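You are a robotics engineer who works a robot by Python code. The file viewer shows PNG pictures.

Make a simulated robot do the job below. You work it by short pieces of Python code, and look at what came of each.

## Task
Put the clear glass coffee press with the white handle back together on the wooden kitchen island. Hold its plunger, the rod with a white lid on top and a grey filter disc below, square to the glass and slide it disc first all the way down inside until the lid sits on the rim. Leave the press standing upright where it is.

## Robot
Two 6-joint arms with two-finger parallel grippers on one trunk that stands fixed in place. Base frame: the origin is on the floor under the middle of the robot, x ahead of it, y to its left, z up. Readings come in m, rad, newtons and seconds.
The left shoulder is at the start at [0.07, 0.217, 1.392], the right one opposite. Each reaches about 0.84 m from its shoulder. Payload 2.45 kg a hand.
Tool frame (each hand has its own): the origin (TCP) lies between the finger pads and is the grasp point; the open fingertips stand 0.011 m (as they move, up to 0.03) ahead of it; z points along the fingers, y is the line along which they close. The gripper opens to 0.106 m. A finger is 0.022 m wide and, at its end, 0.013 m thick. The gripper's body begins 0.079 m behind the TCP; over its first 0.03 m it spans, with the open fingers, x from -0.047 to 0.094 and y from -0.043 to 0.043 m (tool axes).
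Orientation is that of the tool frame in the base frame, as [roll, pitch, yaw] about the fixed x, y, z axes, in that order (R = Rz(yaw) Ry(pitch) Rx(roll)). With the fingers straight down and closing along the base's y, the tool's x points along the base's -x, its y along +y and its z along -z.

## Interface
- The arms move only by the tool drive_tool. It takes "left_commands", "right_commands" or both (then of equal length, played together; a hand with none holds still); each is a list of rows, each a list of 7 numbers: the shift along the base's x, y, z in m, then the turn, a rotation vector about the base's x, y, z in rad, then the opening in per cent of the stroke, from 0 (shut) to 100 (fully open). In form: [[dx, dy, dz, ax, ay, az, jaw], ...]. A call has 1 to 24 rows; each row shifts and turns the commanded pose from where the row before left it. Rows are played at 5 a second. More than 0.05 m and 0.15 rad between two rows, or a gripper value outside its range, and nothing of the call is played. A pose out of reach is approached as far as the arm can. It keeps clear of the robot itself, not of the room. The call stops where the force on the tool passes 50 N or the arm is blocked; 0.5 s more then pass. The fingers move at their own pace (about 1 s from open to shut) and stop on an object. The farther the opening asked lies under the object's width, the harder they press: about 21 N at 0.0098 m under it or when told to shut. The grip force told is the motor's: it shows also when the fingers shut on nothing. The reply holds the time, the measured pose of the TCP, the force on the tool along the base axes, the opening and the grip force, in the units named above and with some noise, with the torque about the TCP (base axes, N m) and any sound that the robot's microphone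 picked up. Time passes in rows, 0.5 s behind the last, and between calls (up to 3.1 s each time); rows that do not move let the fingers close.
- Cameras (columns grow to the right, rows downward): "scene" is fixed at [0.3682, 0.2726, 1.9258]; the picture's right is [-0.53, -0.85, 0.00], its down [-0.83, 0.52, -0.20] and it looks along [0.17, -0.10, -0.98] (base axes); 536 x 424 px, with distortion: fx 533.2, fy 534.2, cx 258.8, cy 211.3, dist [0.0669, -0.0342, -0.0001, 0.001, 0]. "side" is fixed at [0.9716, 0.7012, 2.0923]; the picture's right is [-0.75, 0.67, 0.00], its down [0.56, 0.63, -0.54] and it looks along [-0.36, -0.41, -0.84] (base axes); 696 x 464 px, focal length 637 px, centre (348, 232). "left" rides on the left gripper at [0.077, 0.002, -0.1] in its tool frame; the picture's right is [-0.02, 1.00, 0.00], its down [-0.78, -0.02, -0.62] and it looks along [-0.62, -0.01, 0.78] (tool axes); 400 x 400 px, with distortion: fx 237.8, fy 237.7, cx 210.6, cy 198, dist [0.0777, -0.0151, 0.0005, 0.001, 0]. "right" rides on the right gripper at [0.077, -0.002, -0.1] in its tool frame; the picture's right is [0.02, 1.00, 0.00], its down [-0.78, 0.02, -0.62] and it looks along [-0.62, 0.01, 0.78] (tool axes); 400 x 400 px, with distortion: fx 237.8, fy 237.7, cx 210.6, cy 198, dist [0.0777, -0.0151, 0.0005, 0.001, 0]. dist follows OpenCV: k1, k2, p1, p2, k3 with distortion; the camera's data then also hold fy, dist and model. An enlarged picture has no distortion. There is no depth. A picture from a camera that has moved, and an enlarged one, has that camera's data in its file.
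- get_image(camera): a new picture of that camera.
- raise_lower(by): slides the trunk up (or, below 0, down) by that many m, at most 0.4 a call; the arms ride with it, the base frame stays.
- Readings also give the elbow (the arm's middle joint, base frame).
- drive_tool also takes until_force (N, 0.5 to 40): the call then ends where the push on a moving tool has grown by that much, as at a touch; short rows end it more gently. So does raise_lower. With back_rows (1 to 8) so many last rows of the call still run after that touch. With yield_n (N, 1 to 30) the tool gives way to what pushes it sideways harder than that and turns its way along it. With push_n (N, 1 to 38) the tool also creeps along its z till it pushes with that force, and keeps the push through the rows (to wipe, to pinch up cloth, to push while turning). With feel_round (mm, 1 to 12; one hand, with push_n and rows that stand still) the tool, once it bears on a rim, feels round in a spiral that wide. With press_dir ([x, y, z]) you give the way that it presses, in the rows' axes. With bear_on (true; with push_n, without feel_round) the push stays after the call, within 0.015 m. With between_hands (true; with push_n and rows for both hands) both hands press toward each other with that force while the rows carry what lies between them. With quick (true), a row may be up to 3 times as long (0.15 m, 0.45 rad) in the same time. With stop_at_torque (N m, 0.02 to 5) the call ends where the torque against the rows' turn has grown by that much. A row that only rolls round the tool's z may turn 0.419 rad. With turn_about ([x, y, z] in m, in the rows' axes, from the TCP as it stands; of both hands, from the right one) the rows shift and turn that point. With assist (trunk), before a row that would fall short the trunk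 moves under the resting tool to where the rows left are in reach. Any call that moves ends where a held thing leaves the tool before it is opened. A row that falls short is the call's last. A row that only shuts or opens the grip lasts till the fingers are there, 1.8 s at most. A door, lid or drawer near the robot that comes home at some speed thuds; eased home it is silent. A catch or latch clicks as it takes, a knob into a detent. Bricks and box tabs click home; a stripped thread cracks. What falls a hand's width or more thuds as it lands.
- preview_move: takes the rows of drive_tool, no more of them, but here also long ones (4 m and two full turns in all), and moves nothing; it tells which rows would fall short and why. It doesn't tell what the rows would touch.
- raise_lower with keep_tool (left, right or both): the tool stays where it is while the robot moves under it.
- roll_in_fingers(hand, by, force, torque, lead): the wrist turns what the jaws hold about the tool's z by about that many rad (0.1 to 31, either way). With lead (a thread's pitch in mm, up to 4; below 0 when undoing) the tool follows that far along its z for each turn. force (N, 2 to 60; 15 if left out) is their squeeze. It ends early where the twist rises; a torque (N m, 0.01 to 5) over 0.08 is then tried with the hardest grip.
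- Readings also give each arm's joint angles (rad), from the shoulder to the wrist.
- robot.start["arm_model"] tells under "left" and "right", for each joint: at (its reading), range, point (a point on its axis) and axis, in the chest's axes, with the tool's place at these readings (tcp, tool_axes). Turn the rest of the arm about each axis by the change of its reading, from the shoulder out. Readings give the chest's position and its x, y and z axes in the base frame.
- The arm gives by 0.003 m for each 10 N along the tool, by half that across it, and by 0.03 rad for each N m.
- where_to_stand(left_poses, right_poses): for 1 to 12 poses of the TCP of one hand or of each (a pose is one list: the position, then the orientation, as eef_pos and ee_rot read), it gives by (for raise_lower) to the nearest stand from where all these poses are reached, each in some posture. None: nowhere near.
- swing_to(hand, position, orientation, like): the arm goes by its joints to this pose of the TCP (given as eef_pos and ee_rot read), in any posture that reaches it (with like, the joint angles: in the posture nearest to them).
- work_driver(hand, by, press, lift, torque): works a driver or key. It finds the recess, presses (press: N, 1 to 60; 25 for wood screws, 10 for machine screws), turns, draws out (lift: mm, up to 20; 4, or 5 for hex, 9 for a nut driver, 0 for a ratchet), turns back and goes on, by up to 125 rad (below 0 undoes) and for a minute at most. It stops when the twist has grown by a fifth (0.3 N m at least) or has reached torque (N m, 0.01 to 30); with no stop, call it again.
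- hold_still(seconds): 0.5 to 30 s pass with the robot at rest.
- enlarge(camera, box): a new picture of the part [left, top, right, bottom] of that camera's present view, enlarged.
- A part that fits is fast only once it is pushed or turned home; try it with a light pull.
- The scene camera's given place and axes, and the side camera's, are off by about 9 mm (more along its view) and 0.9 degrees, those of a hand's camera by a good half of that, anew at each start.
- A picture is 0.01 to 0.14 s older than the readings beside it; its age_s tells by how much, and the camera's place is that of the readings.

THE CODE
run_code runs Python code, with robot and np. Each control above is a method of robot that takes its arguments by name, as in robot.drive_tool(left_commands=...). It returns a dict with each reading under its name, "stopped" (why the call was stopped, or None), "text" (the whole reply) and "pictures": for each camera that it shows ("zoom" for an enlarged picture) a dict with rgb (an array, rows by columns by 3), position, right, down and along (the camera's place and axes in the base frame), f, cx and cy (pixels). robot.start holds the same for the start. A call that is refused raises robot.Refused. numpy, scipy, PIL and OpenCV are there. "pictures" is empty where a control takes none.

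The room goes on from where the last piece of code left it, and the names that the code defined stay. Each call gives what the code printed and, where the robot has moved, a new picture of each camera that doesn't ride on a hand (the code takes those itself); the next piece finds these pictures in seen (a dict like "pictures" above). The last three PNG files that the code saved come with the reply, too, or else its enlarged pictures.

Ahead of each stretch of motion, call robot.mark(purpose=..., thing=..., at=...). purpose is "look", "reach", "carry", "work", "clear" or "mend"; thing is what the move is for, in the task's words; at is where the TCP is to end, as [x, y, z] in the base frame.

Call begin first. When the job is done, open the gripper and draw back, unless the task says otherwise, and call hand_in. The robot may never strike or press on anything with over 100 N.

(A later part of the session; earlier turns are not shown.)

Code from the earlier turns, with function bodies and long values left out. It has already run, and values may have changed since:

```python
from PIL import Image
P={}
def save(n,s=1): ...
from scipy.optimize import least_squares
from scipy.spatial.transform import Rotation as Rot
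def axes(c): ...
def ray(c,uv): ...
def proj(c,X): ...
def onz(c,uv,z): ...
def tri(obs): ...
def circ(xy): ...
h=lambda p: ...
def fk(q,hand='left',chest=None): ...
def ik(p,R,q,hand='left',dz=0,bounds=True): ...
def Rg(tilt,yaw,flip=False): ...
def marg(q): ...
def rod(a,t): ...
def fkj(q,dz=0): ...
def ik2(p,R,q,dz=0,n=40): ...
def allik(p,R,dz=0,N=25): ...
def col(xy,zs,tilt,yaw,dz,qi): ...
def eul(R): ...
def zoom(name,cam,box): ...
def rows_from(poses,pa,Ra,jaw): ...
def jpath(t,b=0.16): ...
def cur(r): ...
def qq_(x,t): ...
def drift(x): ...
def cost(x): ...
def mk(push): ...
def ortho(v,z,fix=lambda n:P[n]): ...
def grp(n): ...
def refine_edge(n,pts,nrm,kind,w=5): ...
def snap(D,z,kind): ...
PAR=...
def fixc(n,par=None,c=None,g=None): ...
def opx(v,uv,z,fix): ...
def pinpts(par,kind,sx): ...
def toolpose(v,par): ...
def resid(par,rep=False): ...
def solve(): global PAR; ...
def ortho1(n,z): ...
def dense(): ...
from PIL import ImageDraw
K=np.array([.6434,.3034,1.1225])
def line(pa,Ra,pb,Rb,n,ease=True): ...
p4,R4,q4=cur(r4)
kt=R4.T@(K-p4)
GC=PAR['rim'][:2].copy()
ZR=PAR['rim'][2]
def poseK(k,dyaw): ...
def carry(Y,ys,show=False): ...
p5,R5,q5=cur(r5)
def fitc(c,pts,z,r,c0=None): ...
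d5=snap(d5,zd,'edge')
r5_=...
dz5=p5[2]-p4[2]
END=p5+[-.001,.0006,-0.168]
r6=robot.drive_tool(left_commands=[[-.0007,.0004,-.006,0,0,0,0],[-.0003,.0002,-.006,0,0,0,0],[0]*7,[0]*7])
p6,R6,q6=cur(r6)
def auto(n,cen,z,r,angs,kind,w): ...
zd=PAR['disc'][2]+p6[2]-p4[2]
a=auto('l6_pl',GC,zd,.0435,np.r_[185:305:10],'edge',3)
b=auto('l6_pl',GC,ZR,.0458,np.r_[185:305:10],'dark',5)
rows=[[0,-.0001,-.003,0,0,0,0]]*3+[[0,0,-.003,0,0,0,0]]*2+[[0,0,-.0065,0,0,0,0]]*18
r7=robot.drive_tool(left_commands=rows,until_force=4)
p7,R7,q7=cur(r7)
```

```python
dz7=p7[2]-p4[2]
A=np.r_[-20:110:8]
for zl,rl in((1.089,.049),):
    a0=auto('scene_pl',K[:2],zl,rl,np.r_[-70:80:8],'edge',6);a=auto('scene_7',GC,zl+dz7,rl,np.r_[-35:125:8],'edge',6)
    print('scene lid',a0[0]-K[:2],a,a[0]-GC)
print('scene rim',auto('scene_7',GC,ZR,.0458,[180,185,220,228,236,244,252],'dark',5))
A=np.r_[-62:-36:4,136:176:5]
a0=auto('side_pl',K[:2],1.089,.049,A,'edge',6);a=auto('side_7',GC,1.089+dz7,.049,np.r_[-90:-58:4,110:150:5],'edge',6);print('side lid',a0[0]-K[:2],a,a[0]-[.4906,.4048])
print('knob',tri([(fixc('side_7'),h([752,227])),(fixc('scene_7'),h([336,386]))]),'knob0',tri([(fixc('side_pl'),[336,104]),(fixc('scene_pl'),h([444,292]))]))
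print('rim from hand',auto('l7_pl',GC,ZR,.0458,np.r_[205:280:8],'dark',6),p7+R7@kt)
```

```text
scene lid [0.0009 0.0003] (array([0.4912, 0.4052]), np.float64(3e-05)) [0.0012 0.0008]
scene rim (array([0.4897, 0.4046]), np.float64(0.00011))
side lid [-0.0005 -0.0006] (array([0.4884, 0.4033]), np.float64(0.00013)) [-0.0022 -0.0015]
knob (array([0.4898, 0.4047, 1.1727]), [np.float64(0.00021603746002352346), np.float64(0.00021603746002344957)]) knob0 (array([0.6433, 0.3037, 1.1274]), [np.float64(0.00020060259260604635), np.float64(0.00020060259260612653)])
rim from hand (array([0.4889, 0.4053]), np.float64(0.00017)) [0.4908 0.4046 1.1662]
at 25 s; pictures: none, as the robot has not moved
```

```python
rows=[[0,0,-.003,0,0,0,0]]*6+[[0,0,-.0012,0,0,0,0]]*12
r8=robot.drive_tool(left_commands=rows,until_force=5);p8,R8,q8=cur(r8);print(r8['text'])
print(p8-p7,p8[2]-p4[2])
zoom('l8_pl','left',[120,140,300,340]);save('l8_pl',2)
zoom('side_8','side',[380,225,500,345]);save('side_8',2)
```

```text
clock: 28.2
left_eef_pos: [0.4823, 0.393, 1.149]
left_ee_rot: [3.14, -1.223, 1.068]
left_force: [-0.3, 0.6, -0.1]
left_moment: [0.07, 0.0, 0.02]
left_finger_gap: 0.0309
left_grip_force: 19.9
left_joint angles: [-0.052, -0.016, 0.0, 2.133, -1.019, -1.33, -2.239]
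left_elbow: [0.0847, 0.2122, 1.093]
right_eef_pos: [0.6419, -0.2168, 1.0258]
right_ee_rot: [-3.139, -0.001, -3.141]
right_force: [-0.4, -0.5, 0.6]
right_moment: [-0.02, 0.01, -0.03]
right_finger_gap: 0.1061
right_grip_force: 0.0
right_joint angles: [0.862, 0.0, 0.0, 0.874, -0.002, -1.737, 0.0]
right_elbow: [0.3153, -0.2166, 1.2213]
left joints allow a turn about the tool's z of: [0.698, -5.236]
trunk travel left (down, up): [-0.865, 0.075]
chest position: [0.0049, -0.0006, 1.3917]
chest axes: [[1.0, 0.0, -0.0031], [0.0, 1.0, -0.0001], [0.0031, 0.0001, 1.0]]
stopped in row 13 (left hand): the force on the tool changed by as much as was asked; the commanded pose now lies on the row's line, as far along as the tool got
[-0.0015  0.0003 -0.0216] 0.02210000000000001
at 28 s; pictures: scene, side, l8_pl.png, side_8.png
```

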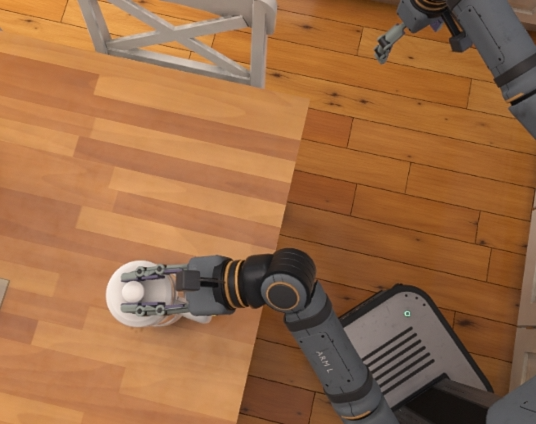

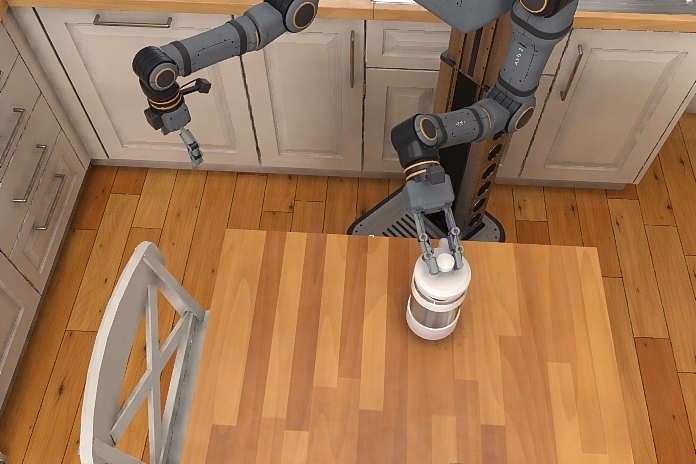

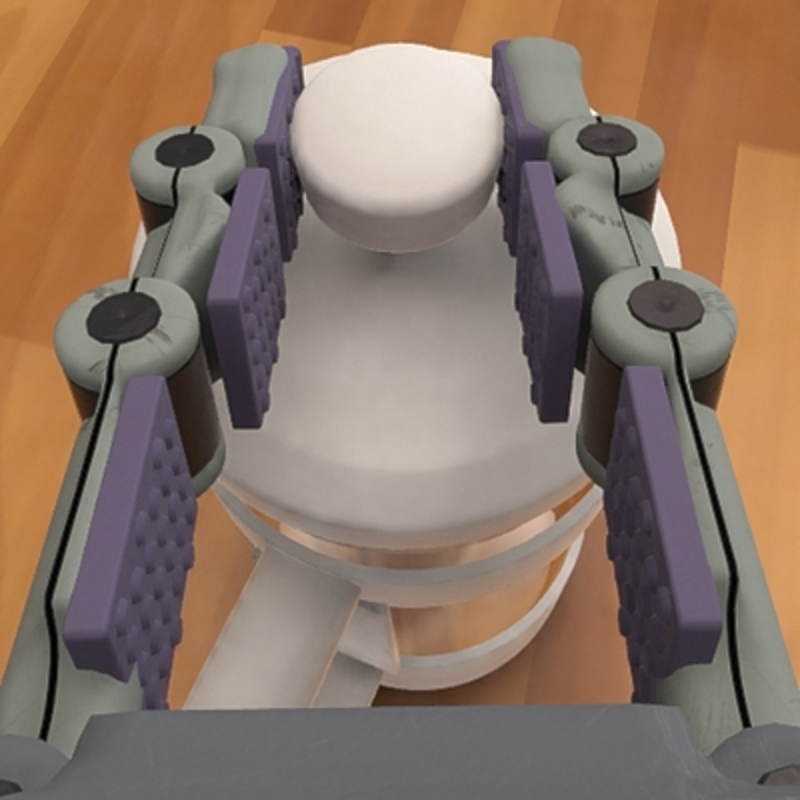

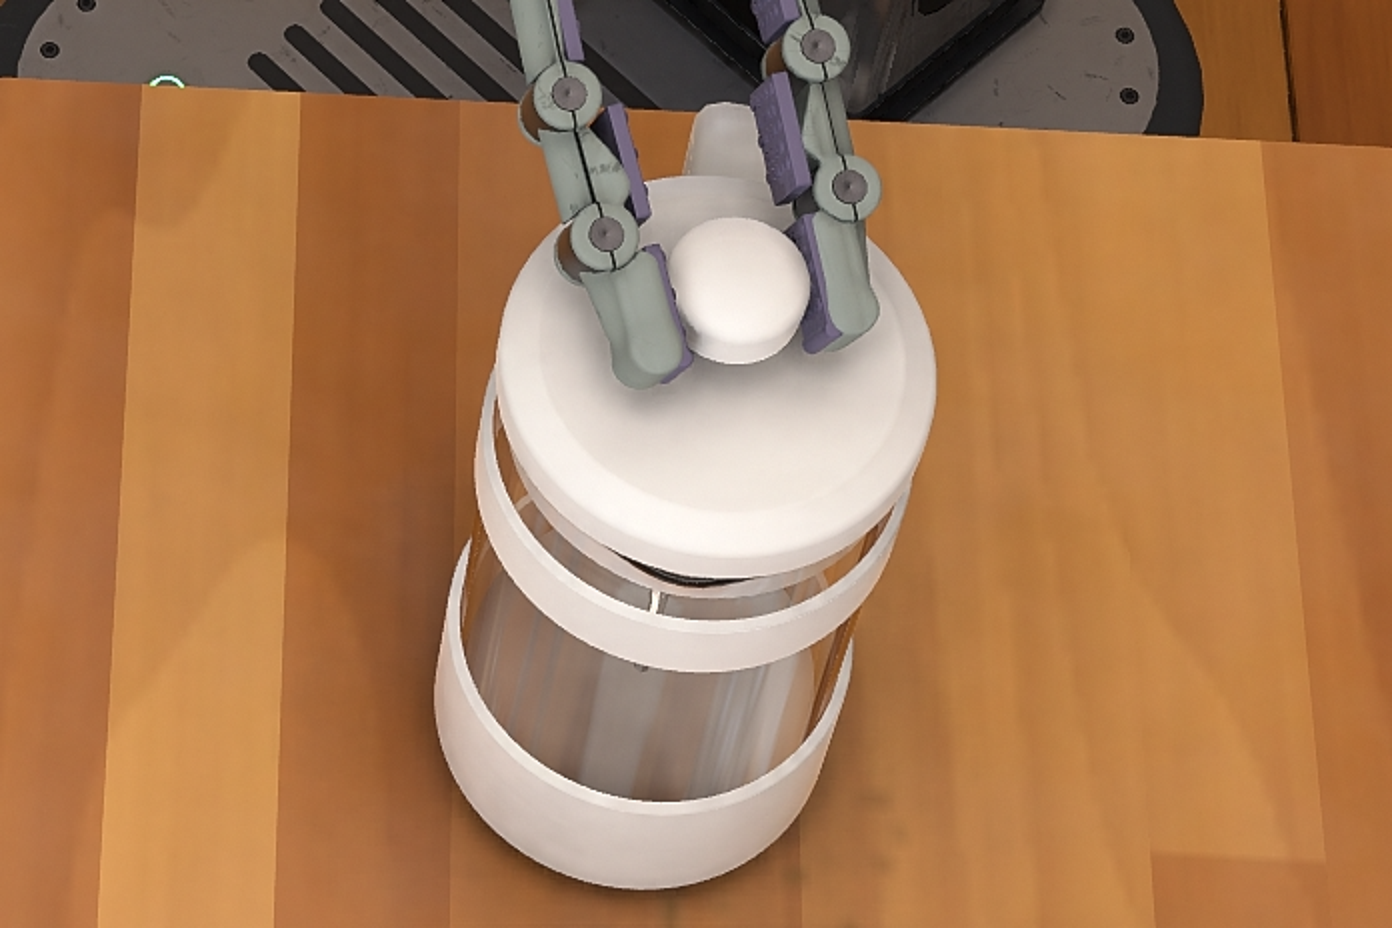

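```python
zoom('side_9','side',[405,262,475,312]);zoom('scene_9','scene',[95,250,195,335])
def overlay(n,rings,s=2):
    c=fixc(n);im=Image.fromarray(c['rgb']).resize((c['rgb'].shape[1]*s,c['rgb'].shape[0]*s),Image.BICUBIC);d=ImageDraw.Draw(im);a=np.radians(np.arange(0,360,4))
    for cen,z,r,colr in rings:
        for u,v in (proj(c,np.c_[cen[0]+r*np.cos(a),cen[1]+r*np.sin(a),z+0*a])+.5)*s-.5: d.ellipse([u-1.5,v-1.5,u+1.5,v+1.5],fill=colr)
    im.save(n+'_o.png')
overlay('side_9',[([.4903,.4046],ZR+.001,.0485,'red'),([.4903,.4046],ZR-.013,.044,'blue')])
overlay('scene_9',[(GC,ZR+.001,.0485,'red'),(GC,1.089+.0225,.0495,'green')])
for z in (1.100,1.102,1.104,1.106): print(z,np.linalg.norm(onz(fixc('side_8'),h([[735,577],[620,556],[830,556]]),z)[:,:2]-[.4903,.4046],axis=1))
```

```text
1.1 [0.0467 0.0473 0.0478]
1.102 [0.0477 0.0483 0.0485]
1.104 [0.0487 0.0494 0.0492]
1.106 [0.0497 0.0504 0.0499]
at 28 s; pictures: side_9_o.png, scene_9_o.png
```

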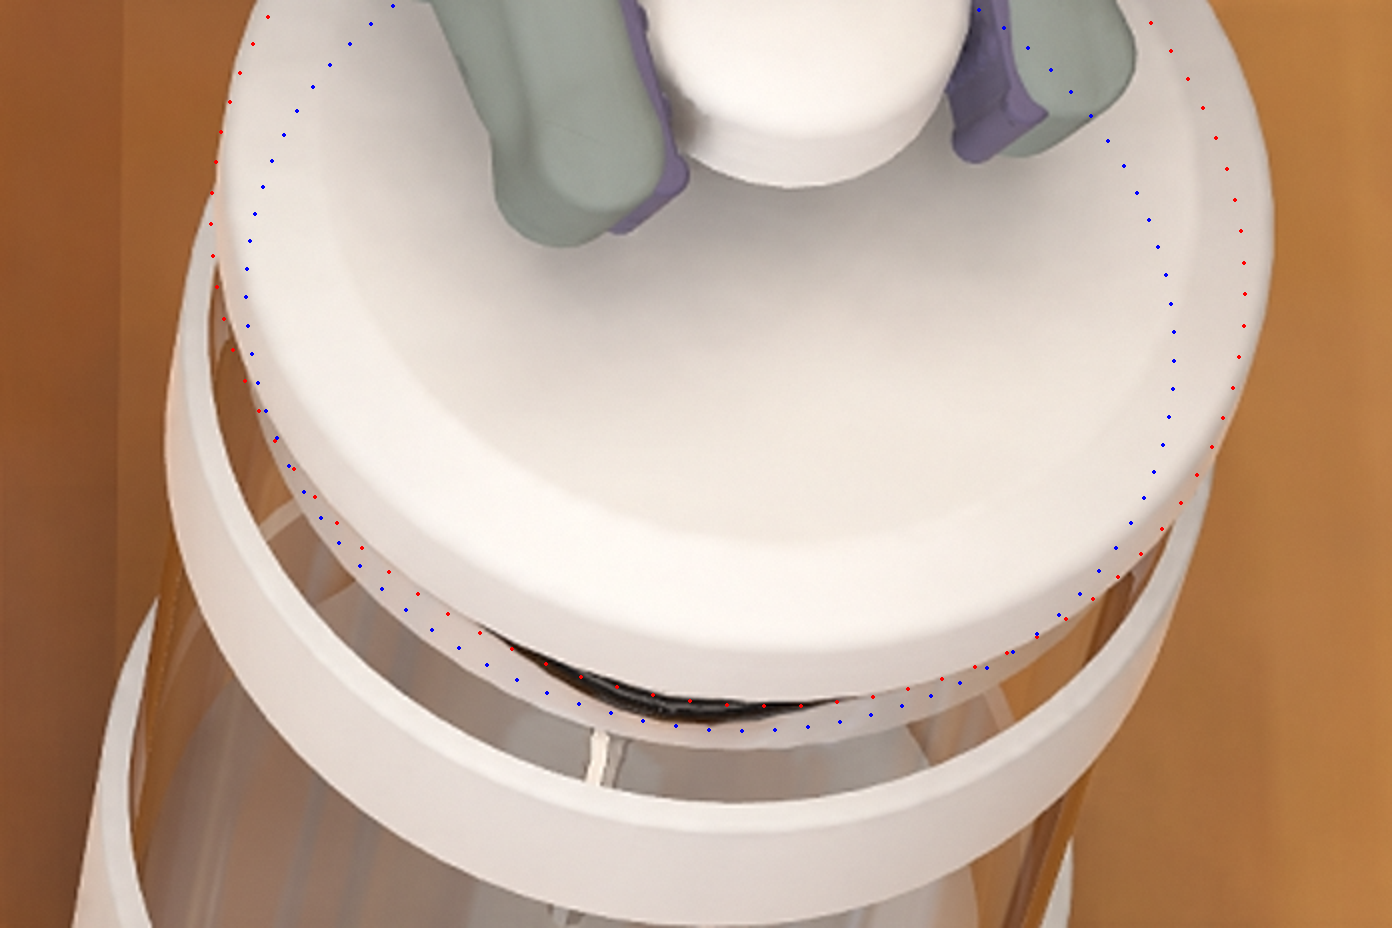

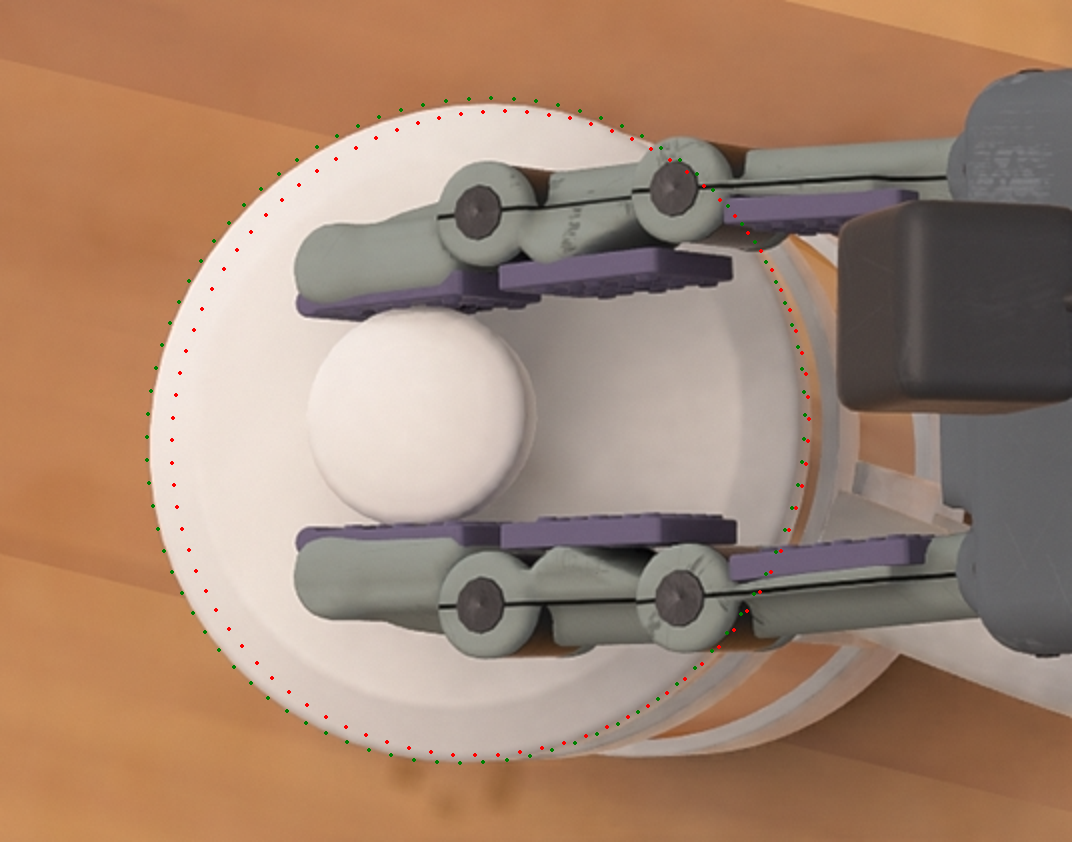

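```python
tgt=p8+[0.0,-0.005,0.13]
rows=[[0,0,0,0,0,0,60]]+rows_from(line(p8,R8,tgt,R8,7),p8,R8,np.linspace(66,100,7))
pv=robot.preview_move(left_commands=rows)['text'];print(pv)
if 'every row' in pv:
    robot.mark(purpose='clear',thing='plunger',at=tgt.tolist())
    r9=robot.drive_tool(left_commands=rows);print(r9['text'])
    zoom('side_10','side',[380,225,500,345]);save('side_10',2)
    P['left9']=robot.get_image(camera='left')['pictures']['left'];save('left9',2)
    zoom('side_11','side',[405,262,475,312]);overlay('side_11',[([.4903,.4046],ZR+.001,.0485,'red')])
```

```text
every row is in reach
clock: 30.9
left_eef_pos: [0.4825, 0.3867, 1.2783]
left_ee_rot: [-3.135, -1.217, 1.053]
left_force: [0.0, 0.0, 0.1]
left_moment: [0.0, 0.03, 0.01]
left_finger_gap: 0.106
left_grip_force: 0.0
left_joint angles: [0.236, -0.065, 0.0, 2.29, -1.011, -1.552, -2.635]
left_elbow: [0.1653, 0.1987, 1.1087]
right_eef_pos: [0.6419, -0.2168, 1.0257]
right_ee_rot: [-3.139, -0.001, -3.141]
right_force: [0.5, 0.3, 0.4]
right_moment: [-0.04, -0.04, 0.01]
right_finger_gap: 0.1061
right_grip_force: 0.0
right_joint angles: [0.86, 0.0, 0.0, 0.878, -0.002, -1.737, 0.0]
right_elbow: [0.3153, -0.2166, 1.2213]
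left joints allow a turn about the tool's z of: [0.349, -5.585]
trunk travel left (down, up): [-0.865, 0.075]
chest position: [0.0052, -0.0007, 1.3918]
chest axes: [[1.0, 0.0, -0.0034], [0.0, 1.0, -0.0001], [0.0034, 0.0001, 1.0]]
at 31 s; pictures: scene, side, side_10.png, left9.png, side_11_o.png
```

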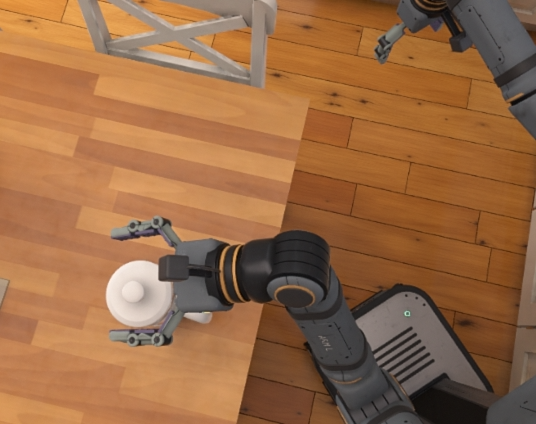

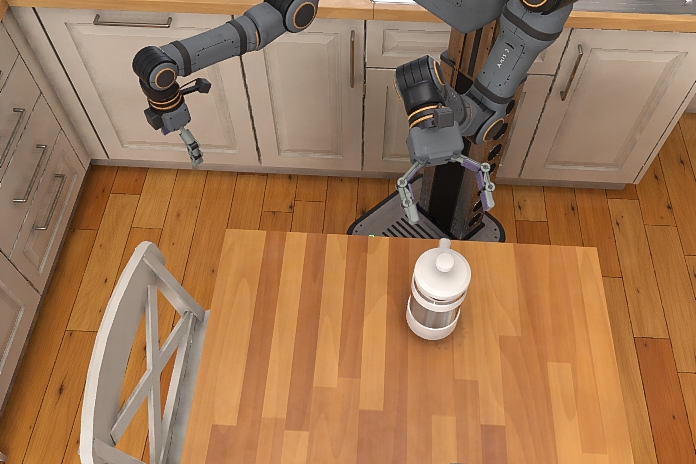

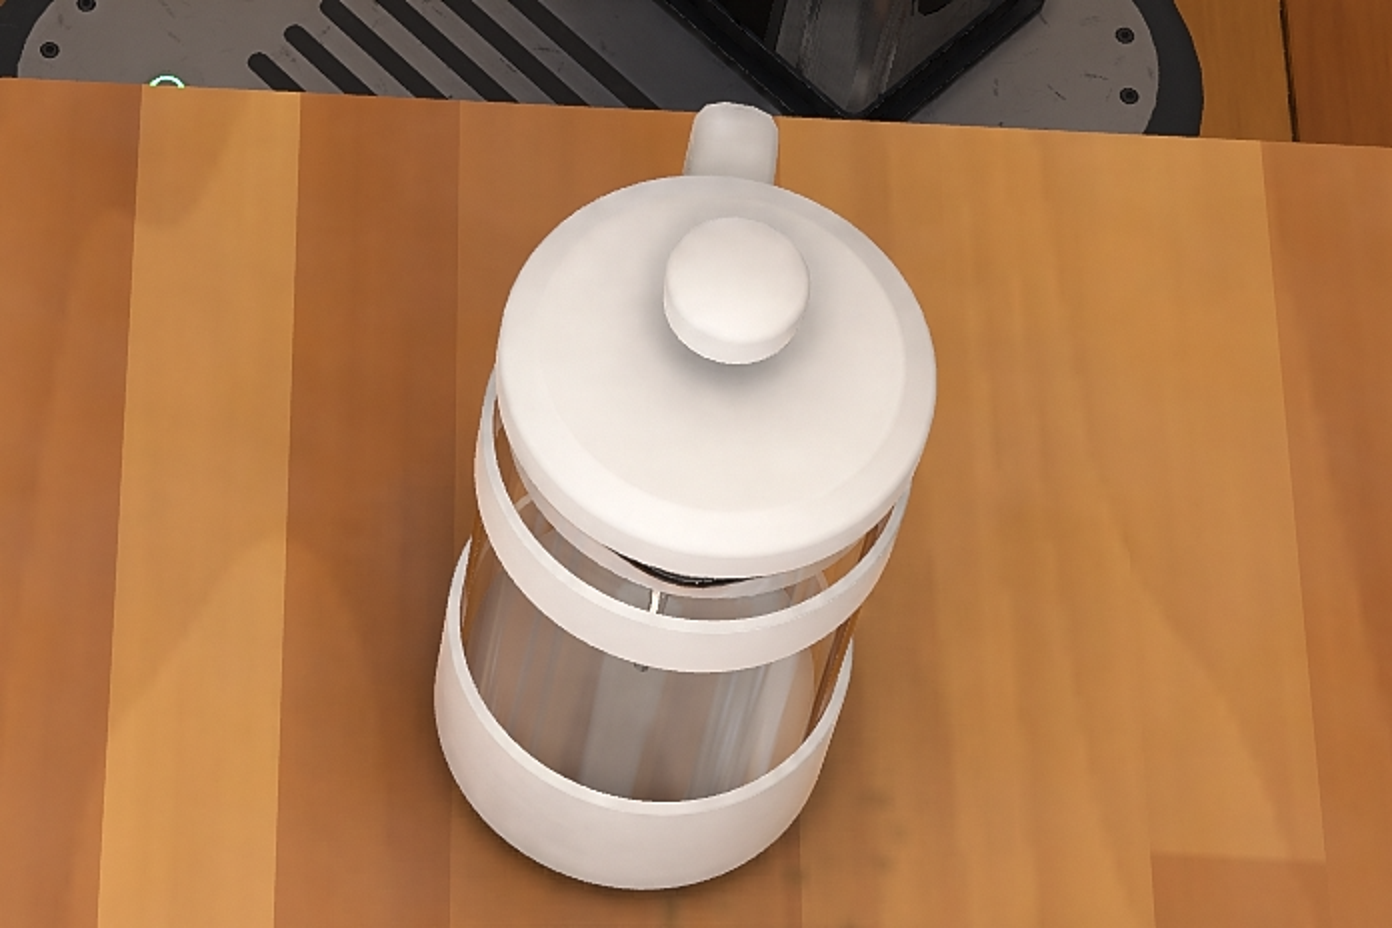

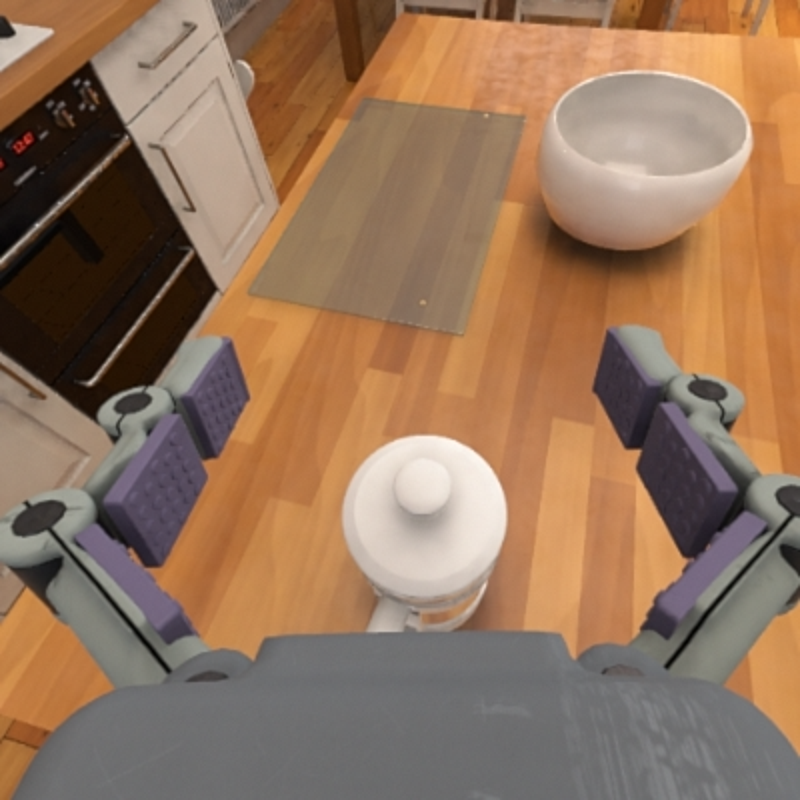

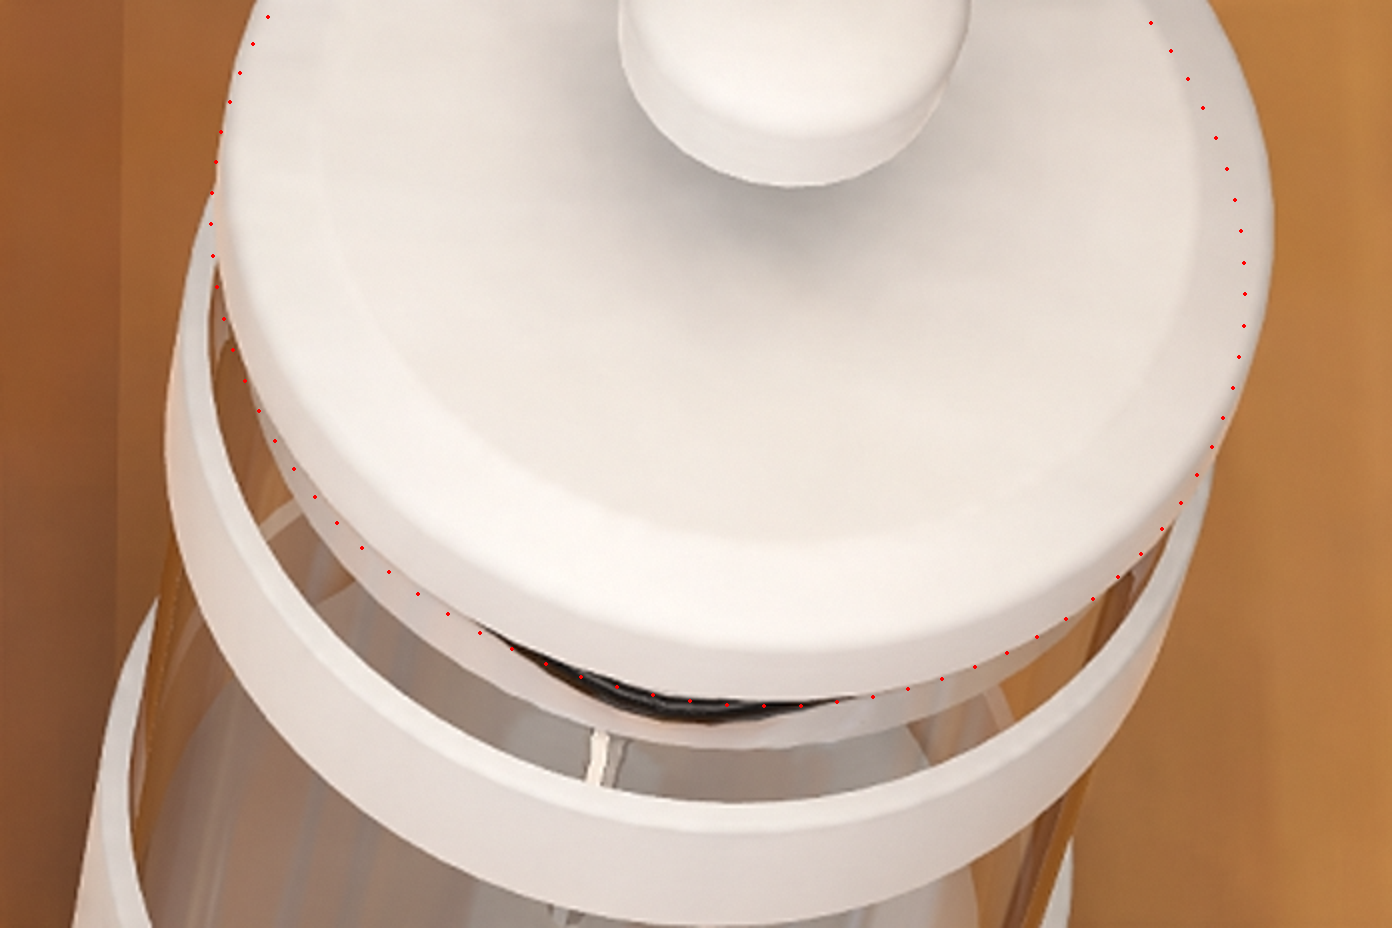

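Request:
hand_in()

```text
Handed in.
```

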